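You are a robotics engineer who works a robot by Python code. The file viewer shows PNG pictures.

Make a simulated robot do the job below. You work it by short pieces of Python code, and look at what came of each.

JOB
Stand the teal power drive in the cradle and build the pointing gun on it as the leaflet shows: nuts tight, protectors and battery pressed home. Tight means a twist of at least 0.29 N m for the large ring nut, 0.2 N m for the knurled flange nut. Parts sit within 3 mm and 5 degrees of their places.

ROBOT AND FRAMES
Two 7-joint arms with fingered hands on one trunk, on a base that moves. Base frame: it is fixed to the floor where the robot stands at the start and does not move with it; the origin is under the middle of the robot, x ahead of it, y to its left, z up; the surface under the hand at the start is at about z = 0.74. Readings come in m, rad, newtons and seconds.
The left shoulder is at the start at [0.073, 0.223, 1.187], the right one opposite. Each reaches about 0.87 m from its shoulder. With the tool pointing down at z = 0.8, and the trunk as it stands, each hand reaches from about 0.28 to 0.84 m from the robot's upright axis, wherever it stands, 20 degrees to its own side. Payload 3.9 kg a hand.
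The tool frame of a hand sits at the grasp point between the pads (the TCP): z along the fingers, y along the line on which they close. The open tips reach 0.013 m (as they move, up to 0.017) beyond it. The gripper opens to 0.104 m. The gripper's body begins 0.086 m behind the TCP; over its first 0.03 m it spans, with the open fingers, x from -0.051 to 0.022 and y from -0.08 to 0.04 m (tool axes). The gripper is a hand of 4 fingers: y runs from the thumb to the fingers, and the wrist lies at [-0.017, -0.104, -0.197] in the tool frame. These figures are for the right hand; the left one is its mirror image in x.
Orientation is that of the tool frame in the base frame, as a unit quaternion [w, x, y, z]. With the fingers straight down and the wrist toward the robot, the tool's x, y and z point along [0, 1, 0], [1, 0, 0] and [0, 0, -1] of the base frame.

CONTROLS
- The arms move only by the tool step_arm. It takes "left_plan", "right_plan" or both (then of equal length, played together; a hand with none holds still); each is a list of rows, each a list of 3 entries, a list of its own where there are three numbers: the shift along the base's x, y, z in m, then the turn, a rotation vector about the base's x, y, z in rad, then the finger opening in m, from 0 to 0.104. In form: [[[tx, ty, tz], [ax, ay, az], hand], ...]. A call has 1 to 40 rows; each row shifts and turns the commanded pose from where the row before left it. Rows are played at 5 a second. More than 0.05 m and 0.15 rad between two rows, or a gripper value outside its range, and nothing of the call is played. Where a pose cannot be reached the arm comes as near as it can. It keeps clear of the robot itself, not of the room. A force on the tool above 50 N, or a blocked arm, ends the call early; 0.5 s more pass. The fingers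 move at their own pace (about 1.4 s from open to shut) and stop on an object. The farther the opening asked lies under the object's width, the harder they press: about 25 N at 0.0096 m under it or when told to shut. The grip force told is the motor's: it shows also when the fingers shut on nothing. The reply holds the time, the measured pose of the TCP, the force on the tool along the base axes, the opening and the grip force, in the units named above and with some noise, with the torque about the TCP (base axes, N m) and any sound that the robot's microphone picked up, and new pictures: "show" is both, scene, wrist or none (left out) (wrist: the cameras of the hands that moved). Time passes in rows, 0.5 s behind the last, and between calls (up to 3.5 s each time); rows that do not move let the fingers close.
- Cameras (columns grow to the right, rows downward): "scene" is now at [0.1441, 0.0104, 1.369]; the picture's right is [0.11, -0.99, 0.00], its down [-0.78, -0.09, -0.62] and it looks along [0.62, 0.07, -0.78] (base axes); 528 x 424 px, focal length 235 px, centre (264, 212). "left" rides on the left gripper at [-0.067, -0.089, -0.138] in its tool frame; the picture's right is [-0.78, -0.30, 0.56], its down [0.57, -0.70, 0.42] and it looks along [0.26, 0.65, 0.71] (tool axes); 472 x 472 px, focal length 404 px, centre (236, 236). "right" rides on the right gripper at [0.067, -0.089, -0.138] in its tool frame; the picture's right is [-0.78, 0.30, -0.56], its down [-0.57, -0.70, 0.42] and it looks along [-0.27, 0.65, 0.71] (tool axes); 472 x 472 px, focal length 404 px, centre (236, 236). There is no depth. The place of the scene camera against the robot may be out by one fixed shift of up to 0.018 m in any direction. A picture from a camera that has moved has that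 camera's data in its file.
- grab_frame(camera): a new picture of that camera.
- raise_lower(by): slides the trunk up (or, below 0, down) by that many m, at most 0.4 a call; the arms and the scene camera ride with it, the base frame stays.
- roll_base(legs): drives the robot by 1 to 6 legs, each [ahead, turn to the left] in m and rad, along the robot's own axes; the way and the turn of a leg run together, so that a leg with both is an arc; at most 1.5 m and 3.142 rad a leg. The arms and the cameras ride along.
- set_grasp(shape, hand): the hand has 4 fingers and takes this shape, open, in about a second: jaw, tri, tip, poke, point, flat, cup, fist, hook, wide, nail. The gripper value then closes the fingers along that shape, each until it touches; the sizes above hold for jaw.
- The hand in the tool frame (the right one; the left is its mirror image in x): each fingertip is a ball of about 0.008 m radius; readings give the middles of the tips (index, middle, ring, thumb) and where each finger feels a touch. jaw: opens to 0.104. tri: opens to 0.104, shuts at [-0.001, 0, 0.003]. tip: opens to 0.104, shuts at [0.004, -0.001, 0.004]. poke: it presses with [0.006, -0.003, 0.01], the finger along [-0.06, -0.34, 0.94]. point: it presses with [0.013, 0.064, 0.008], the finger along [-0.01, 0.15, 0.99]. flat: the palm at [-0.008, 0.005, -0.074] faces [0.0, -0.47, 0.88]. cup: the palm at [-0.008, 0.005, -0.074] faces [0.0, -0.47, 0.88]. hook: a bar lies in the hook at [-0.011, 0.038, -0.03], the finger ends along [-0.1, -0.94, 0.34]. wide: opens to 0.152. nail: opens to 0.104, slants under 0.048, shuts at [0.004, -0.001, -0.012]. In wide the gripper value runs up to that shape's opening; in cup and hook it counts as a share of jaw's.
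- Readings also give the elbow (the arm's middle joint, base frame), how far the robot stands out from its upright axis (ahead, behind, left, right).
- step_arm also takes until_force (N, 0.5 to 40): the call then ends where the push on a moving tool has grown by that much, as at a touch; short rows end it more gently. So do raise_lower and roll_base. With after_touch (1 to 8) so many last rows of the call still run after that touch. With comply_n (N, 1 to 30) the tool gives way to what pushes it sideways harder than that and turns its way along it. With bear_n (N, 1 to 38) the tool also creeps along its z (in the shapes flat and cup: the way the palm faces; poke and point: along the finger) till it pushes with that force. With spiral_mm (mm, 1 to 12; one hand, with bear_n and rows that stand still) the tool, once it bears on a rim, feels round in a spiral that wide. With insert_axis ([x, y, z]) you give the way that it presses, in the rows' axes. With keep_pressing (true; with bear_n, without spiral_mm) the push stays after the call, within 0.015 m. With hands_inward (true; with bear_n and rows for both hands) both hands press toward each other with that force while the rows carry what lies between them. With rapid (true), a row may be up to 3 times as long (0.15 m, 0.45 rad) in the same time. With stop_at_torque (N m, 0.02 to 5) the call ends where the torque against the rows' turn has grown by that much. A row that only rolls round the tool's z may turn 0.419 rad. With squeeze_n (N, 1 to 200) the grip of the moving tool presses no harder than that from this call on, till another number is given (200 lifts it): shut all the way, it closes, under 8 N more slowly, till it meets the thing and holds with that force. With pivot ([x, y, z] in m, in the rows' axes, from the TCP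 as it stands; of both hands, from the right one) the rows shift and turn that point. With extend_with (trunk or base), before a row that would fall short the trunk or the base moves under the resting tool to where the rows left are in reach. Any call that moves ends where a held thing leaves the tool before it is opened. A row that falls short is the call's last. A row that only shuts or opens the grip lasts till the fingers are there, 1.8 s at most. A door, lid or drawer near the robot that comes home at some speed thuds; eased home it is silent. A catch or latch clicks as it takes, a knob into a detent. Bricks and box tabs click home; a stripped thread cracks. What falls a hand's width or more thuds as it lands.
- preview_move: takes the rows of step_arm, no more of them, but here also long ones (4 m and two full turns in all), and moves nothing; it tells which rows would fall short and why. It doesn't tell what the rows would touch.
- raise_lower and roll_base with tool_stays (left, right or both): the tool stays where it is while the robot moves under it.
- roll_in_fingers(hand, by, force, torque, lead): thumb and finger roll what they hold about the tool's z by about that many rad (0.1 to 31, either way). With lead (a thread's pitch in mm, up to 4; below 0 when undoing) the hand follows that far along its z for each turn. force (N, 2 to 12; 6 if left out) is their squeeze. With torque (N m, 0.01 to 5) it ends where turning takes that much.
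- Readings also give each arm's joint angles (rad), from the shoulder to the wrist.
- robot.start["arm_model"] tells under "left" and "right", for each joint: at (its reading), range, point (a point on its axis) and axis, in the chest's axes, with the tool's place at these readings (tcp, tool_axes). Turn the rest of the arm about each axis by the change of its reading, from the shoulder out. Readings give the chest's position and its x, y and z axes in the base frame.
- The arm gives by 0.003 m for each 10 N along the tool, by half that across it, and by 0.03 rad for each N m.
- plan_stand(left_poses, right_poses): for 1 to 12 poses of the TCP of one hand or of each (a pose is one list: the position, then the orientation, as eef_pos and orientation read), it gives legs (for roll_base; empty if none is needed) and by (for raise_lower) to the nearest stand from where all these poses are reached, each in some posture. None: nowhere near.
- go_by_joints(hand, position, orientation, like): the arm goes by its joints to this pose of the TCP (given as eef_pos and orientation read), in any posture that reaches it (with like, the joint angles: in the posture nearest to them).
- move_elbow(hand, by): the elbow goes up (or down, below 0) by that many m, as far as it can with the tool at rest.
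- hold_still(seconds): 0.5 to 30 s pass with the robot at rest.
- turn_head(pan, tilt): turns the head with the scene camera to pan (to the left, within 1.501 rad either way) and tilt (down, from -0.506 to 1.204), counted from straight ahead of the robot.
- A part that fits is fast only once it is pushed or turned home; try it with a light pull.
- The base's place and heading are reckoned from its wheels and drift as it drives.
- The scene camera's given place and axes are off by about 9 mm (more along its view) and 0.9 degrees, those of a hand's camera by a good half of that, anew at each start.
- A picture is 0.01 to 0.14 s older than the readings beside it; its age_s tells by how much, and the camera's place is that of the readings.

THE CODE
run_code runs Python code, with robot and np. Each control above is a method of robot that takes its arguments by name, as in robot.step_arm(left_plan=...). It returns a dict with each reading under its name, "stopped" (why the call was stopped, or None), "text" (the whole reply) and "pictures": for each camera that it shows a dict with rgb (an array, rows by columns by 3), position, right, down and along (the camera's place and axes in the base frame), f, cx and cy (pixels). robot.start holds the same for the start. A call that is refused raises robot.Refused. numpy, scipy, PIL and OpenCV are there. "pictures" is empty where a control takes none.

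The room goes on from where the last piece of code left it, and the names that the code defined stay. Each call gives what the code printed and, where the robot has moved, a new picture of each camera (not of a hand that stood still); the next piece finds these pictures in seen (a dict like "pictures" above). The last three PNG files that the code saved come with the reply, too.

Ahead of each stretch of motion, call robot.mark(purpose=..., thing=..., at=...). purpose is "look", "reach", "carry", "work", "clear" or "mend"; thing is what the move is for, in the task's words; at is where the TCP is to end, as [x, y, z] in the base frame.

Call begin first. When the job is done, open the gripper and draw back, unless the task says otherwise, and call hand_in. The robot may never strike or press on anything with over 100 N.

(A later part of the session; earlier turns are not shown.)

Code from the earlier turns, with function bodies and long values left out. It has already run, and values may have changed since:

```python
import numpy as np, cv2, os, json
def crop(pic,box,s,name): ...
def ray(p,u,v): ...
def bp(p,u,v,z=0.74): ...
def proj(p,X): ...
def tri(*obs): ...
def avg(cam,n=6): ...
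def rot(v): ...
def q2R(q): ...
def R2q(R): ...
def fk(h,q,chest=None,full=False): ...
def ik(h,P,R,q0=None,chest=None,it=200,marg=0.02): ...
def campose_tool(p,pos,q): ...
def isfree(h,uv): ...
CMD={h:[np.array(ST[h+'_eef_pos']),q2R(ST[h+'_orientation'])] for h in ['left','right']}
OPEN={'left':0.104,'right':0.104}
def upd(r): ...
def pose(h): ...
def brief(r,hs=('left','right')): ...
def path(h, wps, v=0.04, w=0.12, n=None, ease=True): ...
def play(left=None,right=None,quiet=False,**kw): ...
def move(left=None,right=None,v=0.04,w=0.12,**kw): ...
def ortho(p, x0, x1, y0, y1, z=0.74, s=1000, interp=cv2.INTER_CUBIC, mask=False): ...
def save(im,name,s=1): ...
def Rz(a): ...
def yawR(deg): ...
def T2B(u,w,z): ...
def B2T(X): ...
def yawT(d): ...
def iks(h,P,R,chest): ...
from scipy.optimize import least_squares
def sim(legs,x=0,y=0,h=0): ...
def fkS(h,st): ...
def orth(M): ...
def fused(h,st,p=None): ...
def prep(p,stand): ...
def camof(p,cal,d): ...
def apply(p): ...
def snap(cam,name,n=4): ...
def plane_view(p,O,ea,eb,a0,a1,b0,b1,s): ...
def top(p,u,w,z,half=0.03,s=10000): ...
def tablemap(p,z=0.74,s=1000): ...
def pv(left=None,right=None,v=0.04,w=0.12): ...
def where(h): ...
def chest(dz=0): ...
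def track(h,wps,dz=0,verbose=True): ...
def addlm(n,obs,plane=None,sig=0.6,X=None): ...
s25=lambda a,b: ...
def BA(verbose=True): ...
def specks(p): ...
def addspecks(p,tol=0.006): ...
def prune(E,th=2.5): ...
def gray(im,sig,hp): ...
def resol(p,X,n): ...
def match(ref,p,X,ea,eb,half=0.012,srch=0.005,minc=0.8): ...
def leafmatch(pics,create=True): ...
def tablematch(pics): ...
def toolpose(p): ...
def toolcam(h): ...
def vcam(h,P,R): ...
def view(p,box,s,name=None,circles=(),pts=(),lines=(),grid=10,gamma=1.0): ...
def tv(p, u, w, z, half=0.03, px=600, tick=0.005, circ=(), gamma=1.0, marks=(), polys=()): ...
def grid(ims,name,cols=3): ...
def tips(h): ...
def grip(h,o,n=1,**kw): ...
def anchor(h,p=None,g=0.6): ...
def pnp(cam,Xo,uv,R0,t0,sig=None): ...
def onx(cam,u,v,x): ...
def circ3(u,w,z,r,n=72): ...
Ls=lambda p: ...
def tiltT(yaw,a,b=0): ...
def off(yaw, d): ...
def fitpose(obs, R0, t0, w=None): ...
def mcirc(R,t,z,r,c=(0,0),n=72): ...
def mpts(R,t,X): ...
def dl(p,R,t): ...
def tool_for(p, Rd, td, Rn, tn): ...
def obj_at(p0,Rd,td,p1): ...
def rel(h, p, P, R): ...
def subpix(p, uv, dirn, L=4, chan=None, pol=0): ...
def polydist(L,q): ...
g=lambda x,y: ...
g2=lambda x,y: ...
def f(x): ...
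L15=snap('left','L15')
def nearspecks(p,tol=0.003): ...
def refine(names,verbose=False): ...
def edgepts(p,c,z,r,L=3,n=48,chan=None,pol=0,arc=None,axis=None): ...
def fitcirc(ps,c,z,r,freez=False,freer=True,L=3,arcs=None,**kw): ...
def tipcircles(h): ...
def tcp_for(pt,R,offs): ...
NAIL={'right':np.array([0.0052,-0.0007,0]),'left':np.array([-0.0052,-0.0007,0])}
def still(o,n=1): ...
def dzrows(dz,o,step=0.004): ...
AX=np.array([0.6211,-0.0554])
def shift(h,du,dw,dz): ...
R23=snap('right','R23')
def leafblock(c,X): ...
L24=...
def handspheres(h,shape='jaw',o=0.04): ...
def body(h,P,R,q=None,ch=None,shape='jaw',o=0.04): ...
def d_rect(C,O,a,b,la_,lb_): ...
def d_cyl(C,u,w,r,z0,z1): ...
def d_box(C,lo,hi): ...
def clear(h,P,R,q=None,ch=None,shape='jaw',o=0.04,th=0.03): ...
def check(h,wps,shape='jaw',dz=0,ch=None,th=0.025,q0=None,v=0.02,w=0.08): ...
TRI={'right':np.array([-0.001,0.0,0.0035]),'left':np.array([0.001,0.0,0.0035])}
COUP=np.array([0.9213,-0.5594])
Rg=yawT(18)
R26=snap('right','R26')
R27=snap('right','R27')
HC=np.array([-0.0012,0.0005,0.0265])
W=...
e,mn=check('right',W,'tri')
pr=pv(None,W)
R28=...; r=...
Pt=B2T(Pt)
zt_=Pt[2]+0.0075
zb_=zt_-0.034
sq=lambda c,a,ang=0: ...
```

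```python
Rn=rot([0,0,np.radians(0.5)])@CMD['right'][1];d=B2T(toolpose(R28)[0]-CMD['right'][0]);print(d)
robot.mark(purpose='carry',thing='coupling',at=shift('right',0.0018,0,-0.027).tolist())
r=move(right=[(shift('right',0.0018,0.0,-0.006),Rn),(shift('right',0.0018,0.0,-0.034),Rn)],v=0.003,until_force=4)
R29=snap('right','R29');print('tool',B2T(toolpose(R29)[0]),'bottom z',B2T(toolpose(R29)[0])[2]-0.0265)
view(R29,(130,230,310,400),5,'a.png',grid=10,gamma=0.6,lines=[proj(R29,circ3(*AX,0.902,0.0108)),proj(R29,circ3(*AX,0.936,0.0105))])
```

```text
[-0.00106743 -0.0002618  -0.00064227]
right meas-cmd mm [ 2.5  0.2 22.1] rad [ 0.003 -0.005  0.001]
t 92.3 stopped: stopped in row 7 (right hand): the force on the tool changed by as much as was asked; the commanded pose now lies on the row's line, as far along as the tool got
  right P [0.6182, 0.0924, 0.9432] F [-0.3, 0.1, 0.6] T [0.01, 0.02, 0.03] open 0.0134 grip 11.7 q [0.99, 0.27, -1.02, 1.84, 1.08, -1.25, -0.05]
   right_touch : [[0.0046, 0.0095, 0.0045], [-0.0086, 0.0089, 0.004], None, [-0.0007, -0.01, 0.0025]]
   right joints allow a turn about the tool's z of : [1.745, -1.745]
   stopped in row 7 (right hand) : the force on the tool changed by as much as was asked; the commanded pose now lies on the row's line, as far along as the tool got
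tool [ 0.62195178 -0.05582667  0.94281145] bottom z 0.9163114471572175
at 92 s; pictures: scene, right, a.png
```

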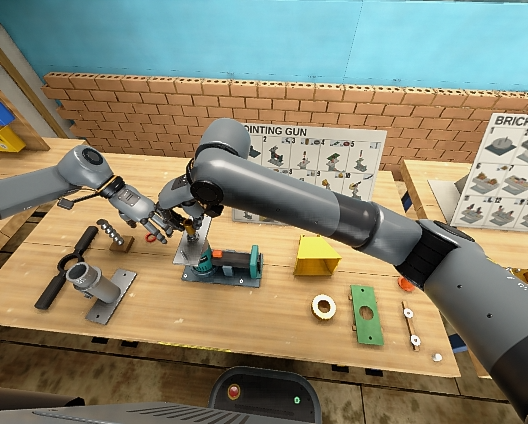

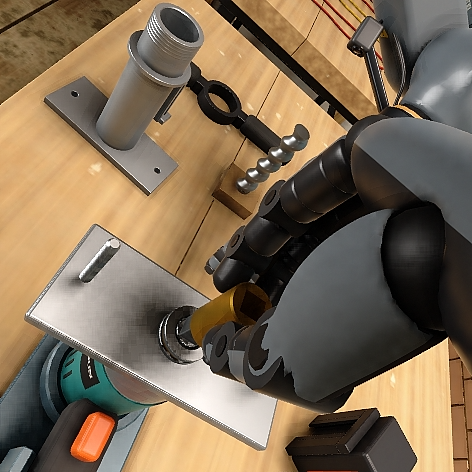

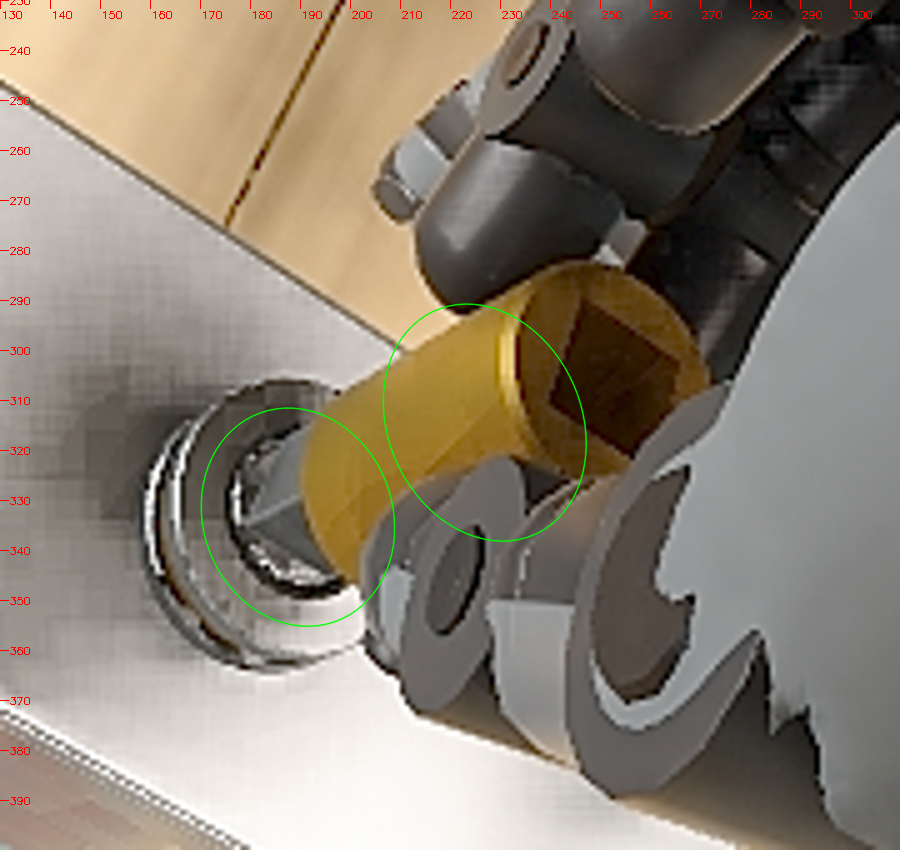

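```python
R30=snap('right','R30');print(B2T(R30['position']),B2T(R29['position']));refine(['R30'])
Pt=B2T(toolpose(R30)[0]);print(Pt)
zt_=Pt[2]+0.0075;zb_=zt_-0.034
grid([tv(R30,*AX,zt_,0.018,600,gamma=0.5,circ=[(*AX,0.0108)],polys=[sq(AX,0.0052)]),tv(R30,*AX,zb_,0.018,600,gamma=0.6,circ=[(*AX,0.0108)]),tv(R30,*AX,0.902,0.018,600,circ=[(*AX,0.007)],polys=[sq(AX,0.0048)])],'a.png')
```

```text
[ 0.55726662 -0.1434405   1.0782014 ] [ 0.55726662 -0.1434405   1.0782014 ]
matches 11 0 pruned 0 {'R30': (11, [0.1, 0.1, -0.1, -0.1, 0.6, 0.1])}
[ 0.62217169 -0.05590654  0.94293306]
at 92 s; pictures: a.png
```

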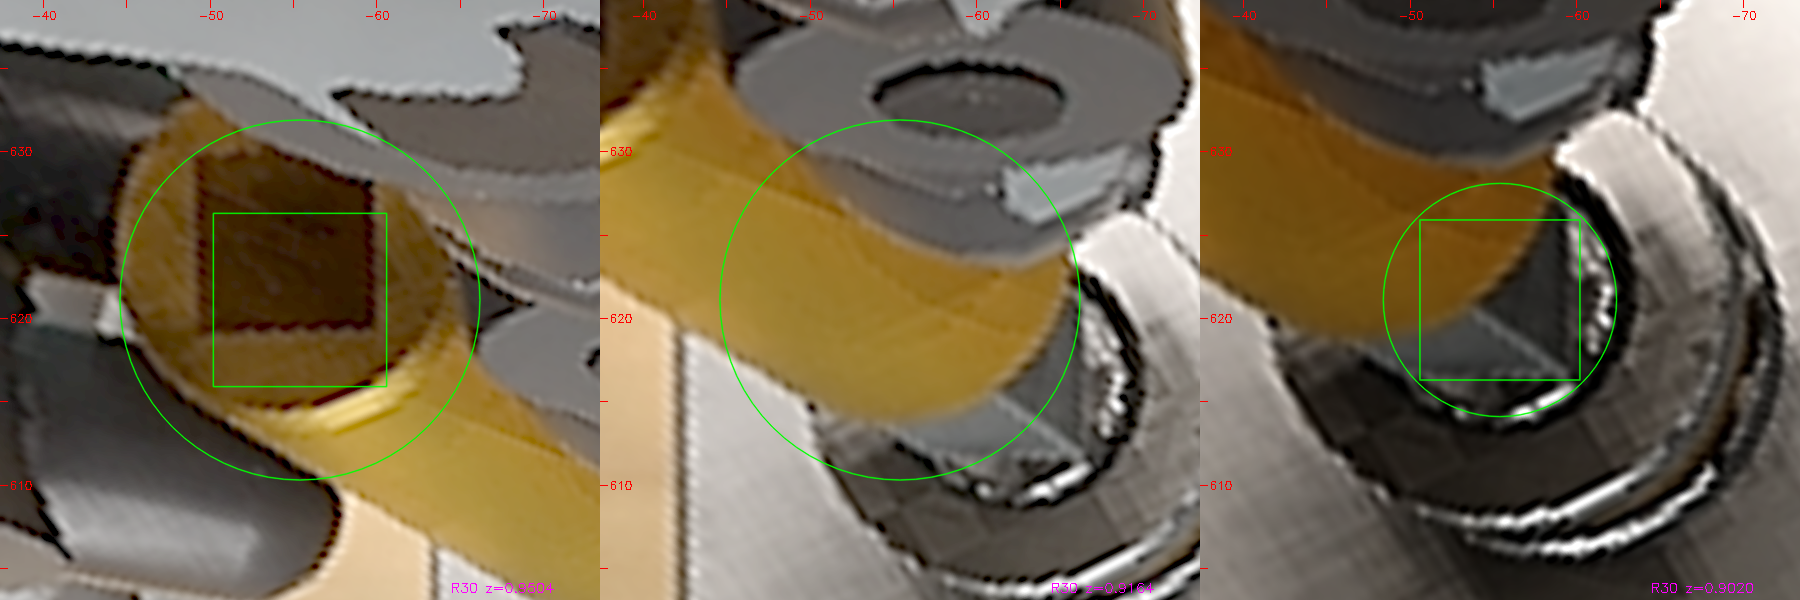

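```python
robot.mark(purpose='mend',thing='coupling',at=shift('right',-0.0035,-0.0005,-0.014).tolist())
r=play(right=[[T2B(-0.0005,0,0.0012).tolist(),[0,0,0],0.0],[T2B(-0.003,-0.0005,0.0003).tolist(),[0,0,0],0.0]]+still(0.0,2))
R31=snap('right','R31');refine(['R31'])
Pt=B2T(toolpose(R31)[0]);print(Pt)
zt_=Pt[2]+0.0075;zb_=zt_-0.034
grid([tv(R31,*AX,zt_,0.018,600,gamma=0.5,circ=[(*AX,0.0108)],polys=[sq(AX,0.0052)]),tv(R31,*AX,zb_,0.018,600,gamma=0.6,circ=[(*AX,0.0108)]),tv(R31,*AX,0.902,0.018,600,circ=[(*AX,0.007)],polys=[sq(AX,0.0048)])],'a.png')
```

```text
right meas-cmd mm [-0.4 -1.   0.3] rad [0. 0. 0.]
t 93.1 stopped: None
  right P [0.6145, 0.0901, 0.945] F [0.0, 0.1, -0.7] T [0.02, 0.01, 0.0] open 0.0134 grip 11.9 q [0.99, 0.27, -1.02, 1.85, 1.08, -1.25, -0.04]
   left_mean force : [0.53, 0.3, -0.42]
   right_mean force : [-0.05, 0.13, -0.54]
   right_touch : [[0.0045, 0.0081, 0.0039], [-0.0081, 0.0091, 0.0042], None, [-0.0007, -0.01, 0.0029]]
   right joints allow a turn about the tool's z of : [1.745, -1.745]
matches 12 0 pruned 0 {'R31': (12, [0.1, 0.2, 0.1, -0.6, 0.4, 0.1])}
[ 0.61894409 -0.05740928  0.94461809]
at 93 s; pictures: scene, right, a.png
```

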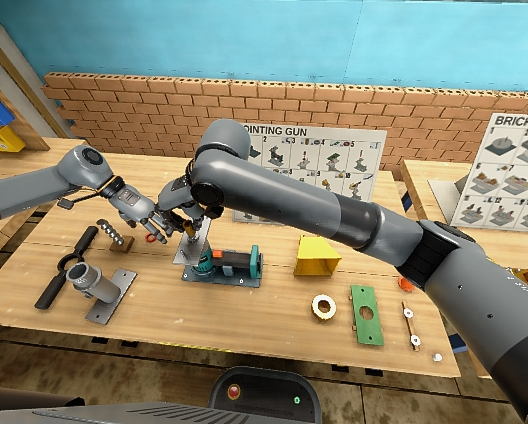

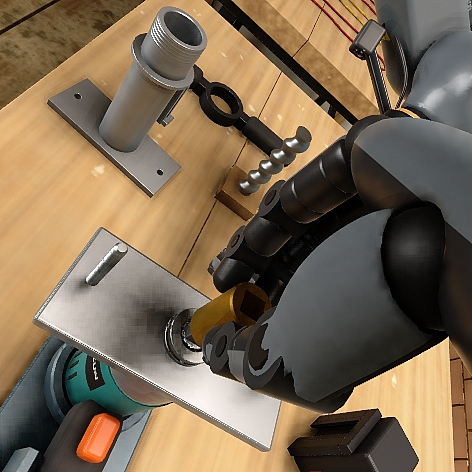

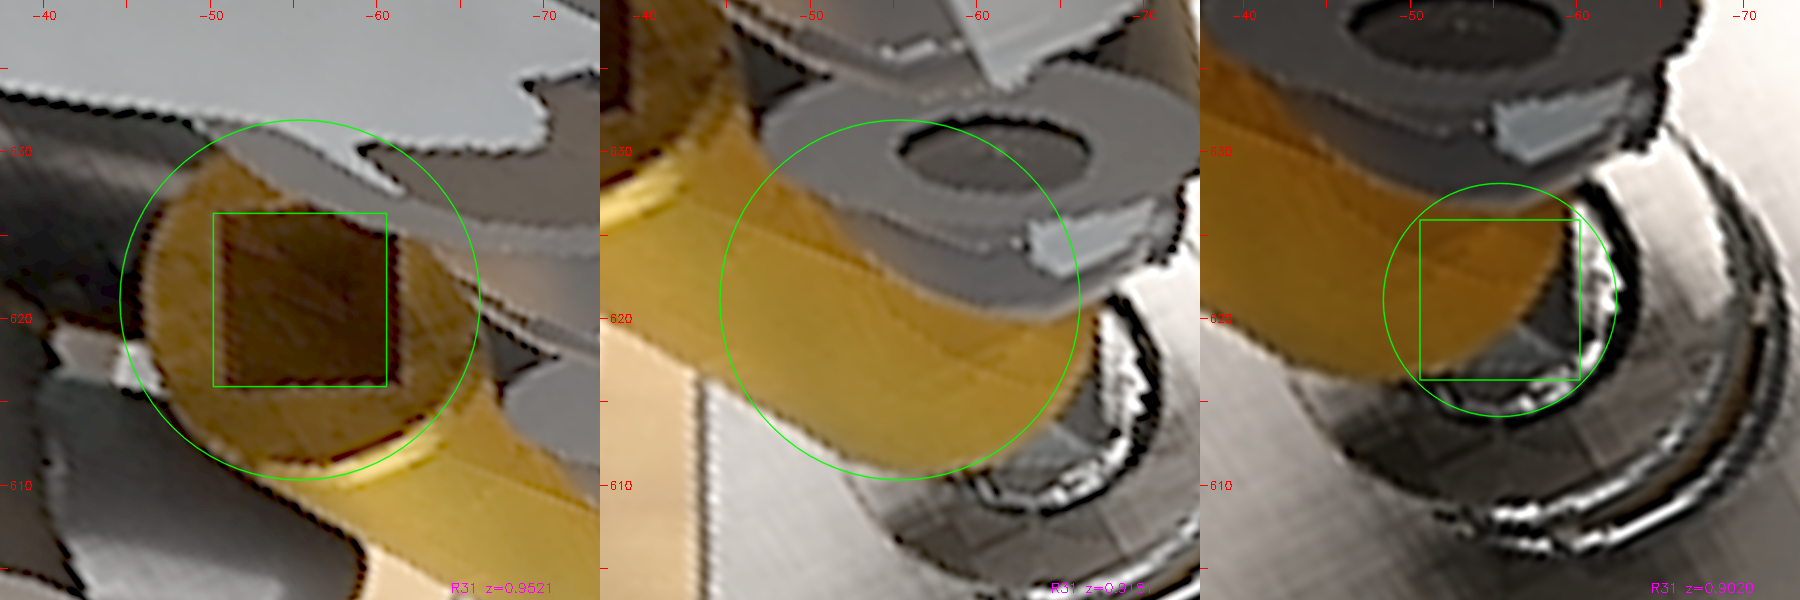

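```python
robot.mark(purpose='carry',thing='coupling',at=shift('right',0,0.0005,-0.016).tolist())
r=play(right=[[T2B(-0.0002,0.0005,-0.001).tolist(),[0,0,0],0.0]]+dzrows(-0.021,0.0,0.003),until_force=5)
R32=snap('right','R32');print('tool',B2T(toolpose(R32)[0]),'bottom z',B2T(toolpose(R32)[0])[2]-0.0265)
view(R32,(130,230,310,400),5,'a.png',grid=10,gamma=0.6,lines=[proj(R32,circ3(*AX,0.902,0.0108)),proj(R32,circ3(*AX,0.936,0.0105))])
```

```text
right meas-cmd mm [ 0.9 -0.5  6.1] rad [ 0.     0.    -0.002]
t 95.3 stopped: stopped in row 8 (right hand): the force on the tool changed by as much as was asked; the commanded pose now lies on the row's line, as far along as the tool got
  right P [0.6155, 0.091, 0.9288] F [0.6, 2.7, -0.1] T [0.08, 0.02, -0.03] open 0.0141 grip 11.9 q [0.96, 0.27, -1.04, 1.84, 1.06, -1.22, -0.05]
   right_touch : [[0.0046, 0.0102, 0.0043], [-0.0072, 0.0099, 0.0041], None, [-0.001, -0.01, 0.0023]]
   right joints allow a turn about the tool's z of : [1.745, -1.745]
   stopped in row 8 (right hand) : the force on the tool changed by as much as was asked; the commanded pose now lies on the row's line, as far along as the tool got
tool [ 0.61921517 -0.05607496  0.92863675] bottom z 0.9021367494899153
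at 95 s; pictures: scene, right, a.png
```

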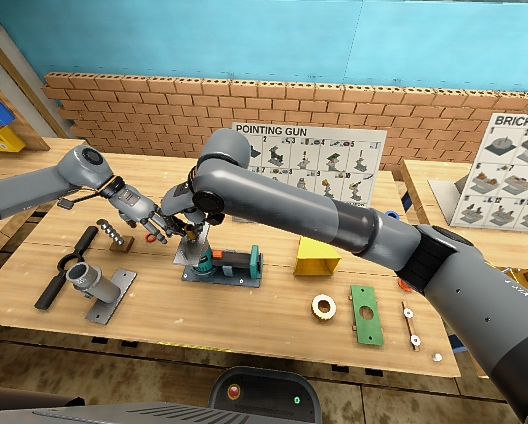

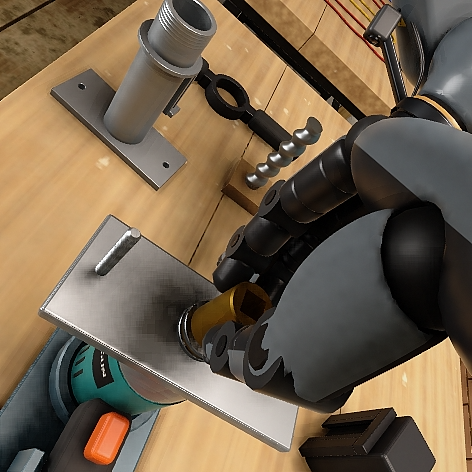

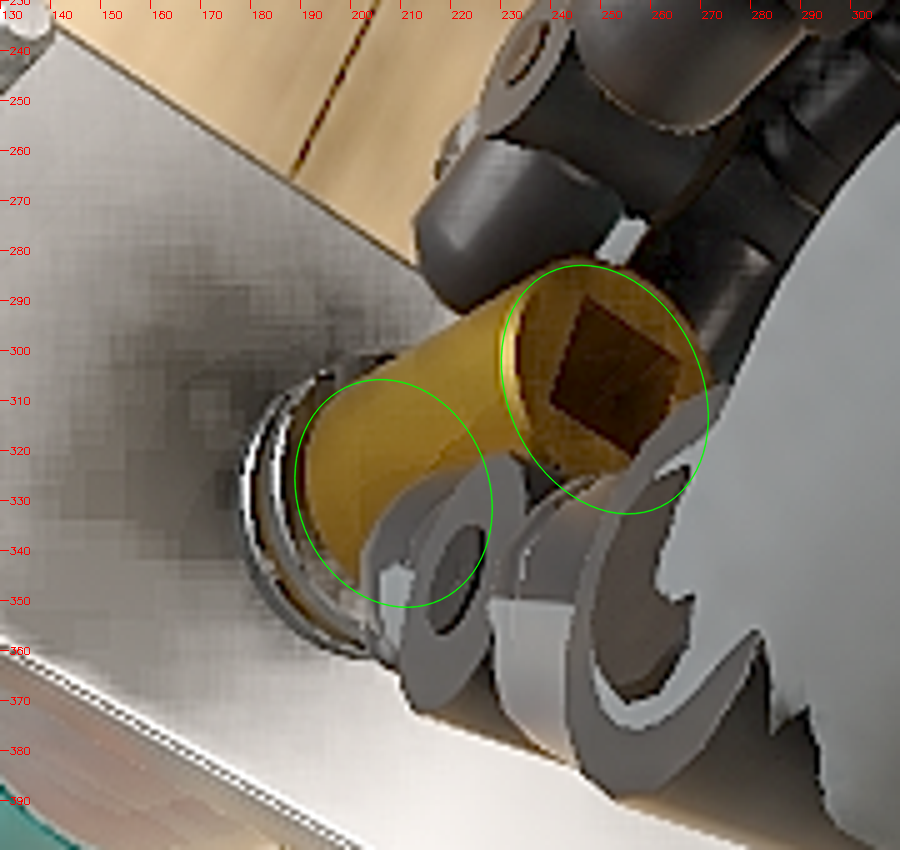

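```python
robot.mark(purpose='clear',thing='coupling',at=shift('right',0,0,0.06).tolist())
r=grip('right',0.04,squeeze_n=200)
GK=np.array([0.5345,-0.4849])
W=[(shift('right',0,-0.002,0.04),None,0.05),(T2B(0.61,-0.2,0.97),yawT(90),0.08),(T2B(0.545,-0.48,0.86),yawT(90),0.085)]
e,mn=check('right',W,'tri');pr=pv(None,W)
c=fitcirc([L15,L24],(0.694,0.138),0.749,0.0157,freez=True,L=2,arcs=[(-100,60),(-100,60)],chan=[0,1,0.3]);c2=fitcirc([L15,L24],c[:2],c[2],0.0114,freez=True,L=2,arcs=[(100,220),(100,220)])
grid([tv(p,c[0],c[1],z,0.022,450,circ=[(c[0],c[1],c[3]),(c[0],c[1],c2[3])]) for z in(c[2],0.7412) for p in(L15,L24,R23)],'a.png')
```

```text
right meas-cmd mm [-0.8 -1.7 -0.5] rad [-0.    -0.     0.002]
t 96.7 stopped: None
  right P [0.6147, 0.0893, 0.9283] F [-1.4, 0.4, -0.4] T [-0.01, 0.0, 0.04] open 0.0397 grip 0.1 q [0.96, 0.27, -1.04, 1.84, 1.06, -1.22, -0.05]
   left_mean force : [-0.21, 0.22, 0.05]
   right_mean force : [0.53, 0.58, 0.29]
   right joints allow a turn about the tool's z of : [1.745, -1.745]
right ik 0.0003 q [-0.26, 1.18, -0.05, 2.4, 1.6, -1.24, -0.94] clear {}
preview 14 rows: every row is in reach
circle u,w,z,r [0.6935 0.1376 0.7504 0.0164] n 36 med 0.19
circle u,w,z,r [0.6939 0.1371 0.7496 0.0116] n 32 med 0.11
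at 97 s; pictures: scene, right, a.png
```

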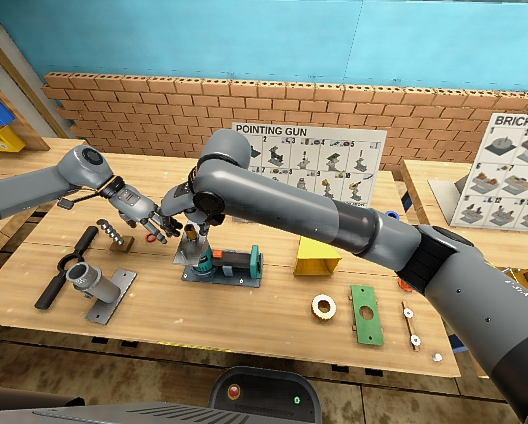

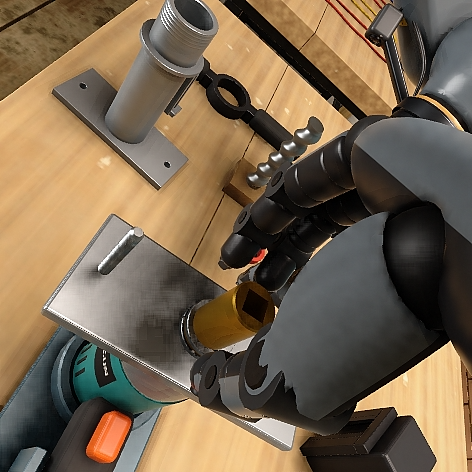

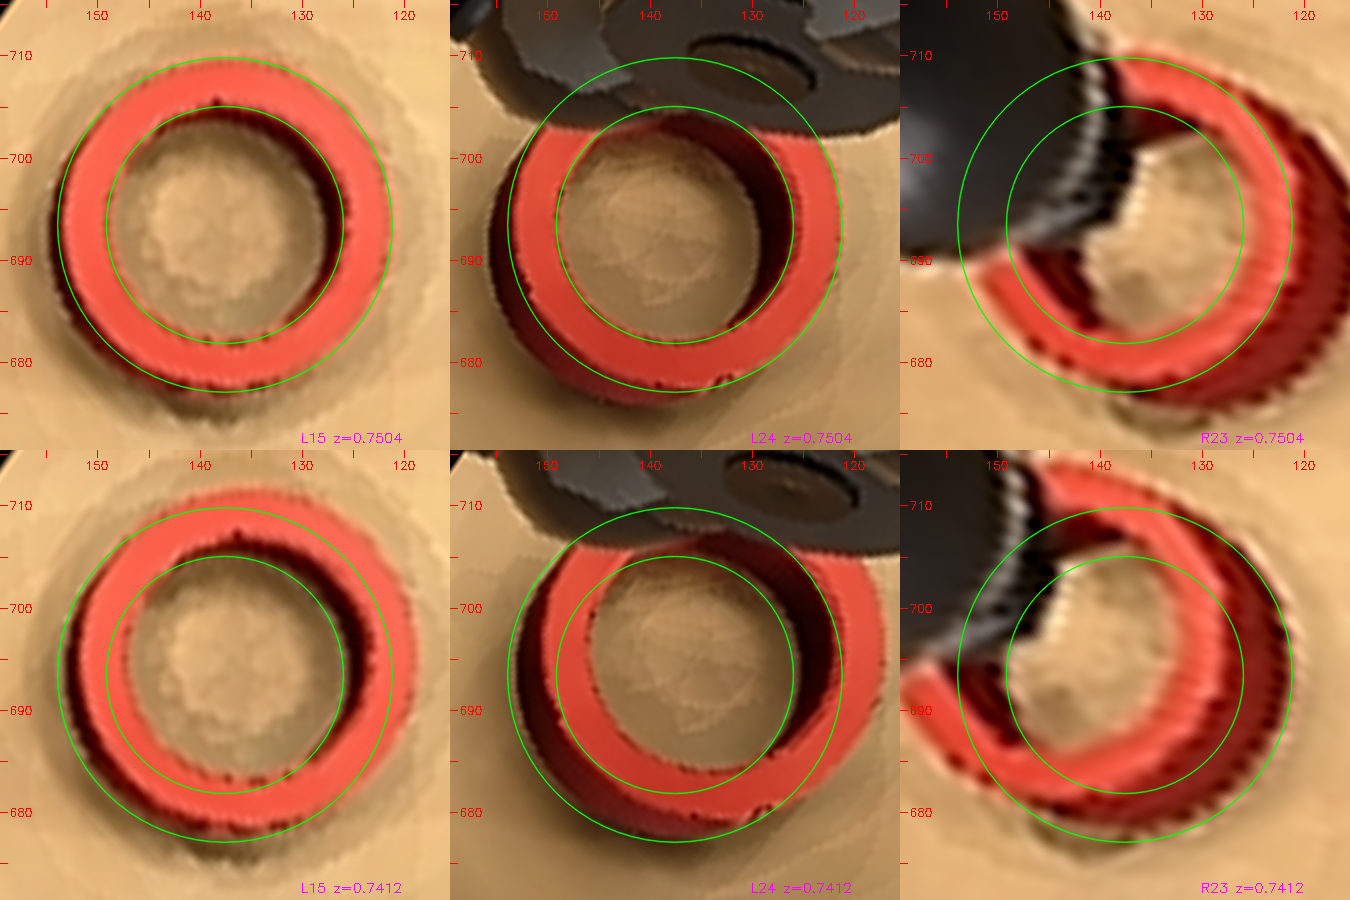

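```python
RING=np.array([0.6936,0.1372]);Rg=yawT(-130)
WL=[(tcp_for((*RING,0.768),Rg,NAIL['left']),Rg,0.044)]
e,mn=check('left',WL+[(tcp_for((*RING,0.738),Rg,NAIL['left']),Rg,0.044)],'nail',th=0.04)
robot.mark(purpose='reach',thing='red seal ring',at=tcp_for((*RING,0.738),Rg,NAIL['left']).tolist())
r=upd(robot.set_grasp(shape='nail',hand='left'));OPEN['left']=0.104
pr=pv(WL,W)
if pr['text'].startswith('every') and min(x[0] for x in mn.values())>0.01:
    r=move(left=WL,right=W,v=0.04);print(r['left_fingertips'])
```

```text
left ik 0.0 q [0.81, 0.96, -1.27, 0.66, -1.07, 1.57, 0.55] clear {'auger': (0.028, [0.707, 0.249, 0.883])}
preview 14 rows: every row is in reach
left meas-cmd mm [-1.8 -1.1 -3.2] rad [-0.004 -0.001 -0.002]
right meas-cmd mm [-2.6 -1.  -0.4] rad [-0.     0.004  0.006]
t 100.9 stopped: None
  left P [0.6443, 0.2928, 0.7648] F [0.1, -0.2, -0.7] T [0.05, -0.02, 0.03] open 0.0431 grip 0.0 q [0.82, 1.05, -1.25, 0.78, -1.06, 1.59, 0.6]
  right P [0.6402, -0.339, 0.8596] F [0.3, -0.3, 0.1] T [0.02, -0.04, -0.02] open 0.0856 grip 0.0 q [-0.24, 1.28, -0.09, 2.41, 1.66, -1.15, -0.95]
   left joints allow a turn about the tool's z of : [5.411, -1.92]
   right joints allow a turn about the tool's z of : [0.349, -2.967]
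[[-0.0095, 0.028, -0.0117], [0.0113, -0.0031, -0.0478], [0.03, -0.0066, -0.0539], [-0.0012, -0.028, -0.0142]]
at 101 s; pictures: scene, right, left
```

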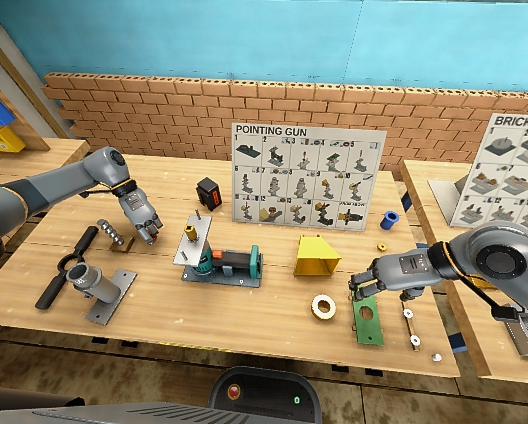

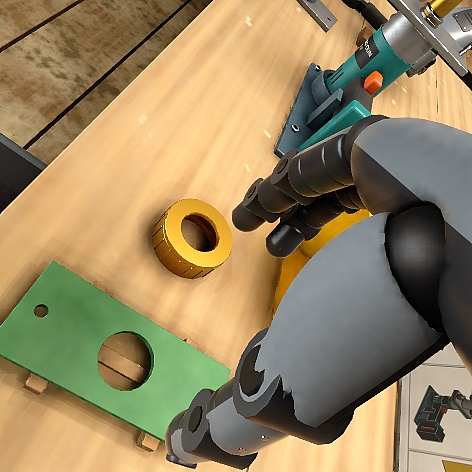

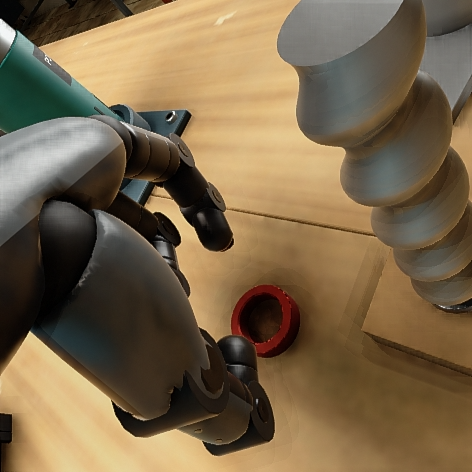

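```python
L33=snap('left','L33');R33=snap('right','R33');S33=snap('scene','S33')
c=fitcirc([L33],RING,0.7495,0.0116,L=3,arcs=[(100,260)],freer=False);print(tips('left').round(4),B2T(toolpose(L33)[0]),B2T(CMD['left'][0]))
grid([view(L33,(140,200,340,400),4,circles=tipcircles('left'),lines=[proj(L33,circ3(*RING,0.7495,0.016))],grid=20,gamma=0.7),tv(R33,*GK,0.756,0.08,800,0.01)],'a.png',2)
```

```text
circle u,w,z,r [0.6936 0.1369 0.7495 0.0116] n 21 med 0.2
[[0.6699 0.1174 0.7766]
 [0.7058 0.1279 0.8126]
 [0.7224 0.1186 0.8188]
 [0.7123 0.1549 0.7789]] [0.6956897  0.13370316 0.76612164] [0.69713348 0.13332127 0.768     ]
at 101 s; pictures: a.png
```

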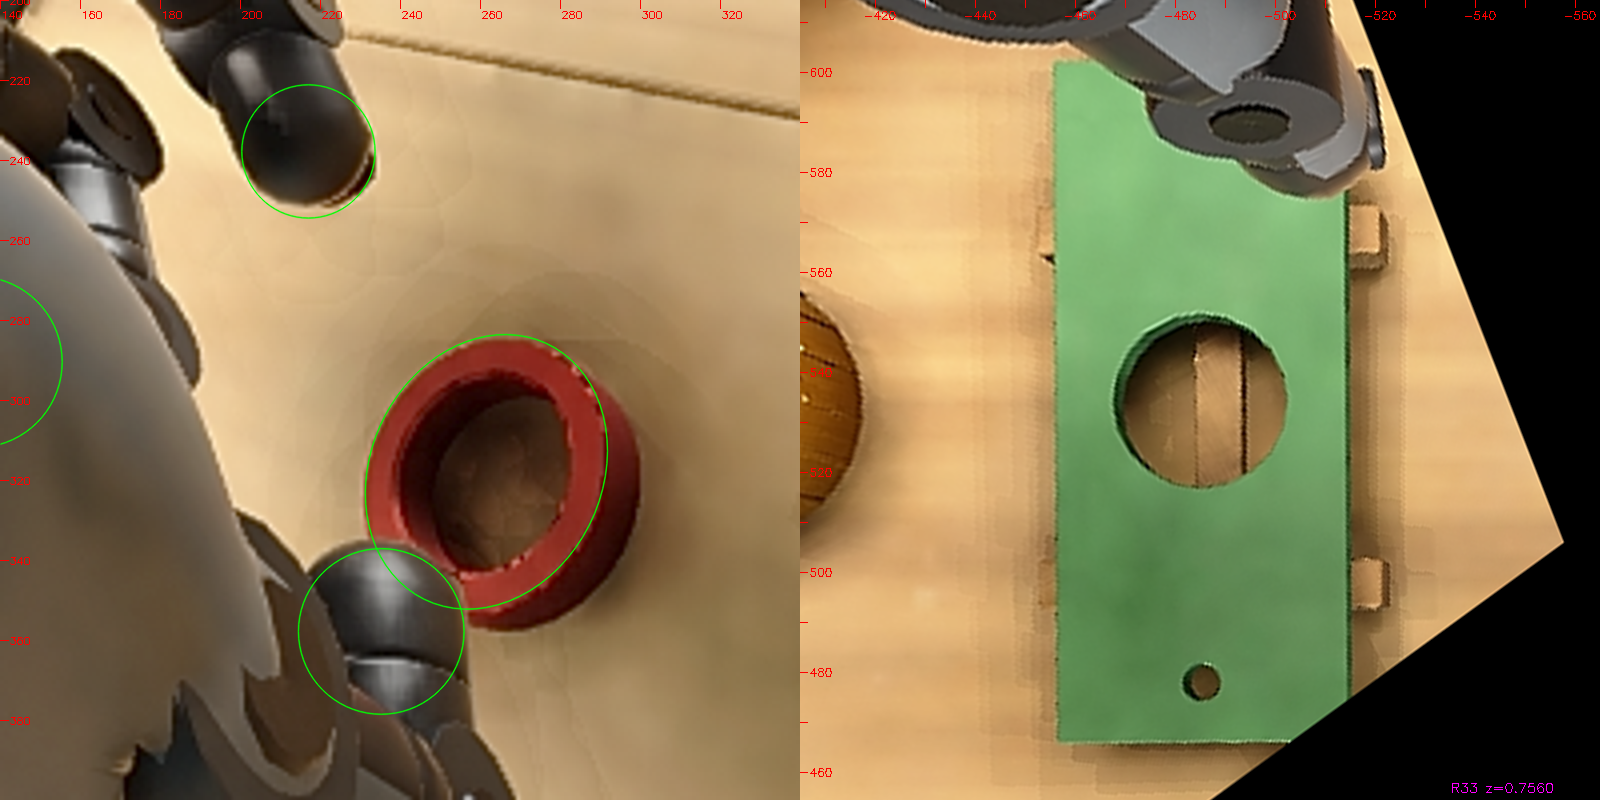

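```python
robot.mark(purpose='reach',thing='red seal ring',at=tcp_for((*RING,0.738),Rg,NAIL['left']).tolist())
r=move(left=[(shift('left',0.0008,0,-0.02),None,0.044),(shift('left',0.0008,0,-0.037),None,0.044)],v=0.005,until_force=2.5)
print(tips('left').round(4))
r=play(left=still(0.0,1),squeeze_n=5,bear_n=2);print(tips('left').round(4))
L34=snap('left','L34')
robot.mark(purpose='carry',thing='red seal ring',at=T2B(*AX,0.898).tolist())
r=play(left=dzrows(0.024,0.0,0.008));print(r['left_fingertips'])
L35=snap('left','L35')
grid([view(p,(140,200,330,400),4,grid=20,gamma=0.6) for p in(L34,L35)],'a.png',2)
```

```text
left meas-cmd mm [-1.3 -0.2  5.9] rad [-0.002  0.    -0.002]
t 103.2 stopped: stopped in row 9 (left hand): the force on the tool changed by as much as was asked; the commanded pose now lies on the row's line, as far along as the tool got
  left P [0.6455, 0.2939, 0.7369] F [-0.5, -0.1, 0.1] T [0.01, -0.02, -0.02] open 0.044 grip 0.1 q [0.81, 0.96, -1.26, 0.64, -1.06, 1.58, 0.54]
   left joints allow a turn about the tool's z of : [5.585, -1.92]
   stopped in row 9 (left hand) : the force on the tool changed by as much as was asked; the commanded pose now lies on the row's line, as far along as the tool got
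[[0.6701 0.1186 0.7496]
 [0.7078 0.1288 0.7822]
 [0.7237 0.1189 0.791 ]
 [0.7161 0.1577 0.7498]]
left meas-cmd mm [ 0.2  0.5 -0.4] rad [-0.002 -0.001  0.002]
t 105.0 stopped: None
  left P [0.6457, 0.2944, 0.7365] F [0.0, 1.4, 2.3] T [-0.04, 0.02, 0.02] open 0.0259 grip 4.8 q [0.81, 0.95, -1.27, 0.64, -1.06, 1.58, 0.54]
   left_touch : [[-0.0073, 0.0141, -0.0093], None, None, [-0.0016, -0.0179, -0.0127]]
   left joints allow a turn about the tool's z of : [5.585, -1.92]
[[0.6773 0.1248 0.7477]
 [0.7078 0.1294 0.7896]
 [0.7247 0.1206 0.7979]
 [0.7115 0.1515 0.7494]]
left meas-cmd mm [ 0.7 -0.6 -1.9] rad [ 0.002 -0.     0.   ]
t 105.9 stopped: None
  left P [0.6464, 0.2938, 0.7586] F [-0.3, 0.2, -0.7] T [0.01, 0.03, -0.04] open 0.0251 grip 4.8 q [0.82, 1.02, -1.25, 0.74, -1.06, 1.59, 0.59]
   left_touch : [[-0.0079, 0.014, -0.0102], None, None, [-0.0012, -0.0176, -0.0117]]
   left joints allow a turn about the tool's z of : [5.411, -1.92]
[[-0.0091, 0.0196, -0.0112], [0.0111, -0.002, -0.0549], [0.0301, -0.0049, -0.0619], [-0.0009, -0.0226, -0.0131]]
at 106 s; pictures: scene, left, a.png
```

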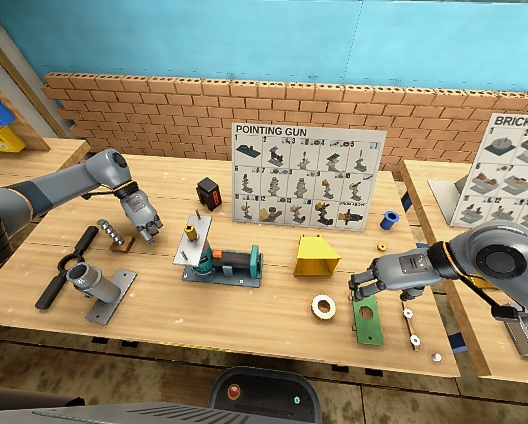

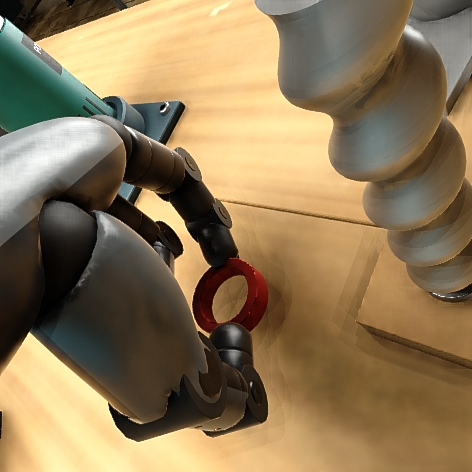

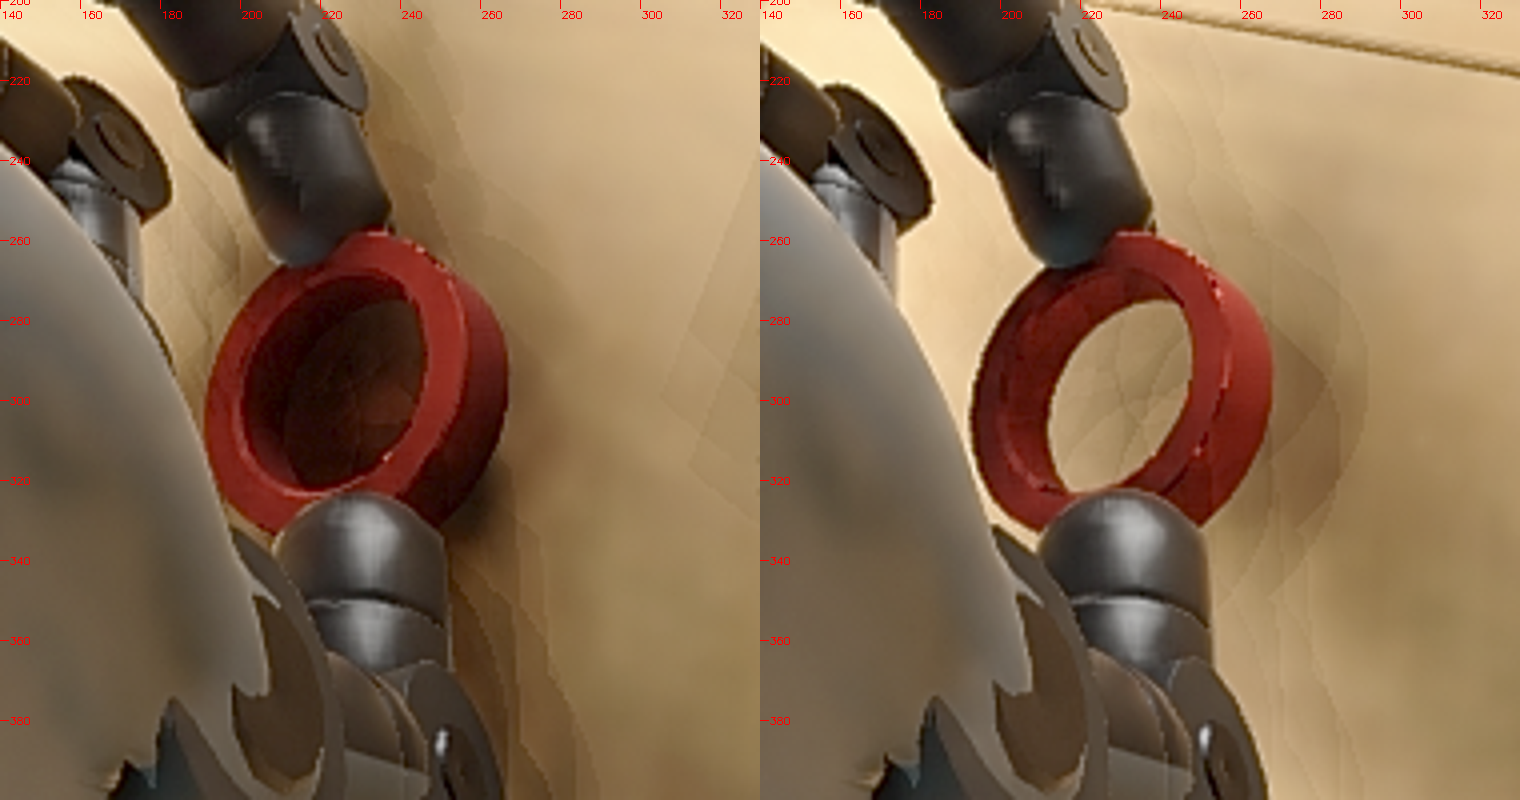

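```python
HR=np.array([-0.0045,-0.002,-0.0045])
Rg=yawT(-92)
W=[(shift('left',0.005,-0.02,0.12),yawT(-125)),(T2B(0.66,0.03,0.965),yawT(-105)),(tcp_for((*AX,0.972),Rg,HR),Rg),(tcp_for((*AX,0.945),Rg,HR),Rg)]
e,mn=check('left',W,'nail');pr=pv(W)
if pr['text'].startswith('every'):
    r=play(left=path('left',W,v=0.03)+still(0.0,3))
    L36=snap('left','L36');refine(['L36'])
    view(L36,(150,220,330,400),5.5,'a.png',grid=10,gamma=0.6)
```

```text
left ik 0.0002 q [0.79, 1.58, -1.07, 1.95, -0.94, 0.99, 1.8] clear {}
preview 11 rows: every row is in reach
left meas-cmd mm [ 2.6  0.3 -2.6] rad [ 0.005  0.007 -0.003]
t 109.4 stopped: None
  left P [0.6241, 0.0918, 0.9379] F [-0.1, -0.2, 0.5] T [0.02, -0.02, 0.03] open 0.0253 grip 4.8 q [0.78, 1.56, -1.04, 1.92, -0.95, 1.01, 1.82]
   left_mean force : [0.08, -0.21, 0.07]
   left_touch : [[-0.0085, 0.0137, -0.0108], None, None, [-0.0019, -0.0171, -0.0121]]
   right_mean force : [0.08, 0.15, -0.1]
   left joints allow a turn about the tool's z of : [5.236, -0.873]
matches 4 0 pruned 0 {'L36': (4, [0.1, -0.2, -0.1, 0.5, 0.3, -0.2])}
at 109 s; pictures: scene, left, a.png
```

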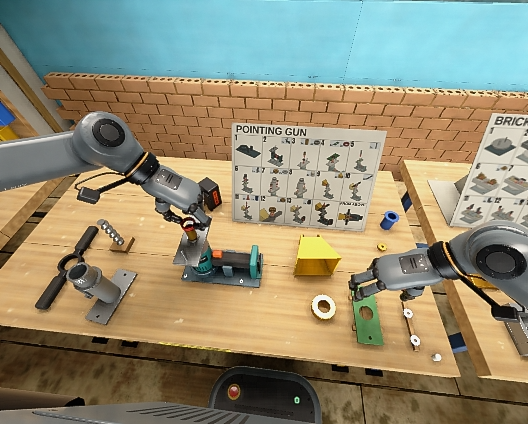

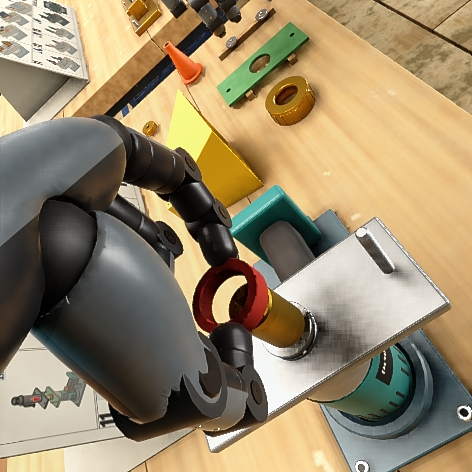

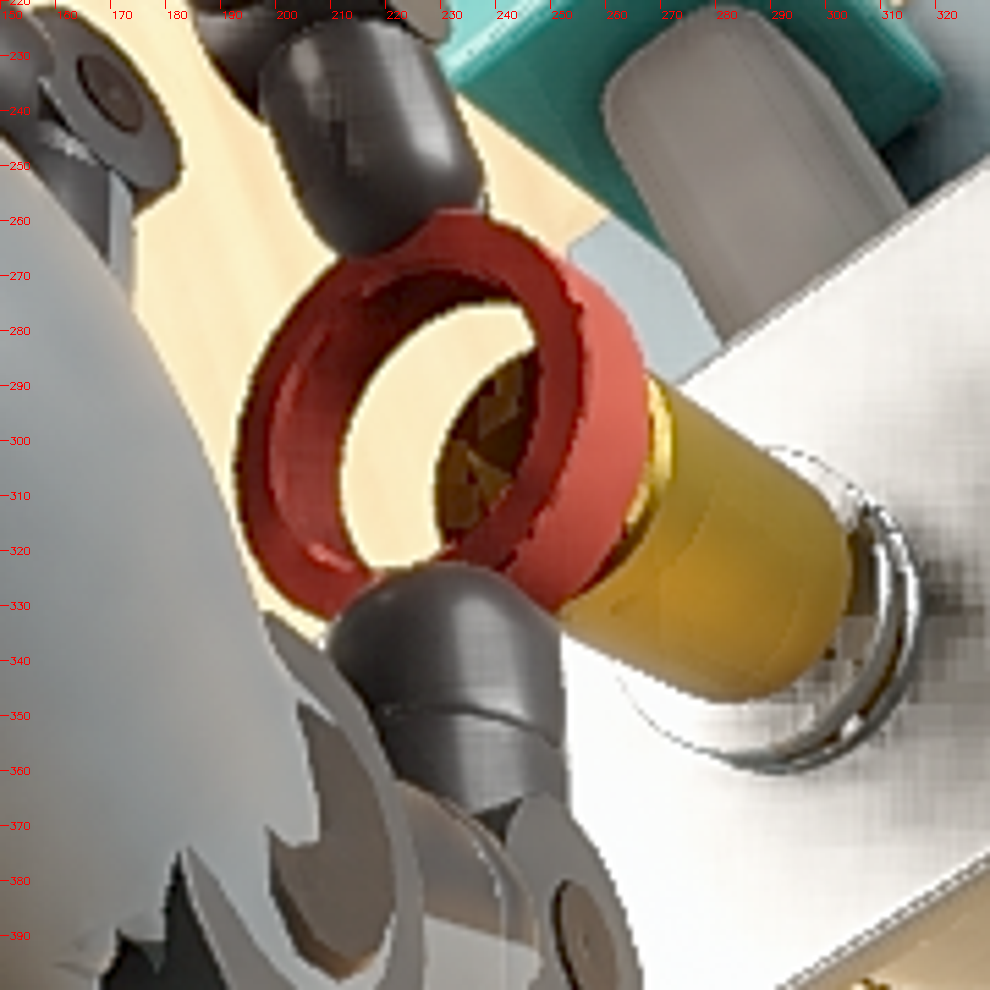

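```python
def axcirc(x,z,r,n=120):
    return mcirc(rot([x[3],x[4],0]),np.array(x[:3]),z,r,n=n)
def fitaxis(items,x0,prior=None,L=2,ref=True,sp=(0.003,0.003,0.003,0.1,0.1)):
    # items: (pic,z,r,[uv,...]); x0=(u,w,z,tilt about u,tilt about w)
    x=np.array(x0,float);x0=x.copy();its=[(p,z,r,[np.array(q,float) for q in P]) for p,z,r,P in items]
    for it in range(2):
        def f(y):
            o=[]
            for p,z,r,P in its:
                Lc=proj(p,axcirc(y,z,r));o+=[polydist(Lc,q)/0.4 for q in P]
            return np.r_[o,(y-x0)/np.array(sp)]
        s=least_squares(f,x,loss='soft_l1',x_scale=[1e-3,1e-3,1e-3,0.02,0.02]);x=s.x
        if it==0 and ref:
            for p,z,r,P in its:
                Lc=proj(p,axcirc(x,z,r))
                for i,q in enumerate(P):
                    j=np.argmin(np.linalg.norm(Lc[:-1]-q,axis=1));t=Lc[j+1]-Lc[j];P[i]=subpix(p,q,(t[1],-t[0]),L)[0]
    sd=np.sqrt(np.diag(np.linalg.inv(s.jac.T@s.jac)))
    print('axis fit',x[:3].round(4),'tilt deg',np.degrees(x[3:]).round(1),'sd',(sd[:3]*1000).round(1),np.degrees(sd[3:]).round(1),'res px',(np.abs(s.fun[:-5])*0.4).round(1).tolist());return x
Pt,Rt=toolpose(L36);c0=B2T(Pt+Rt@HR);print(c0)
xr=fitaxis([(L36,0.0078,0.016,[(193,305),(197,283),(205,271),(199,325),(194,315)]),(L36,0.0078,0.0116,[(248,290),(246,303),(240,314),(246.5,280)]),(L36,0,0.0116,[(212,305),(216,288),(228,278),(240,274.5),(213.5,317)]),(L36,0.0003,0.016,[(268,297),(266,283),(265,312),(258,325),(260,273)])],[*c0,0,0],sp=(0.002,0.002,0.0012,0.1,0.1))
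xc=fitaxis([(L36,0.034,0.0103,[(229,310),(231,297),(238,289),(246,284)]),(L36,0.0005,0.0108,[(304.5,325),(302,336),(294,345),(283,347.5),(302,313)]),(L36,0.033,0.0108,[(272,300),(270,312)])],[*AX,0.902,0,0],sp=(0.002,0.002,0.0005,0.01,0.01))
view(L36,(170,240,330,380),7,'a.png',grid=10,gamma=0.6,lines=[proj(L36,axcirc(xr,z,r)) for z in(0,0.0078) for r in(0.016,0.0116)]+[proj(L36,axcirc(xc,z,0.0106)) for z in(0,0.034)])
```

```text
[ 0.62341915 -0.05517203  0.94282472]
axis fit [ 0.6231 -0.055   0.945 ] tilt deg [0.  0.4] sd [0.3 0.5 0.7] [0.8 0.7] res px [0.3, 0.0, 0.0, 0.2, 0.1, 0.5, 0.3, 0.7, 0.1, 0.1, 0.5, 0.0, 0.4, 0.2, 1.2, 0.2, 0.3, 2.3, 0.1]
axis fit [ 0.6213 -0.0555  0.902 ] tilt deg [0.2 0.1] sd [0.2 0.2 0.4] [0.4 0.3] res px [0.0, 0.1, 0.0, 0.0, 0.2, 0.2, 0.1, 0.0, 0.2, 0.1, 0.2]
at 109 s; pictures: a.png
```

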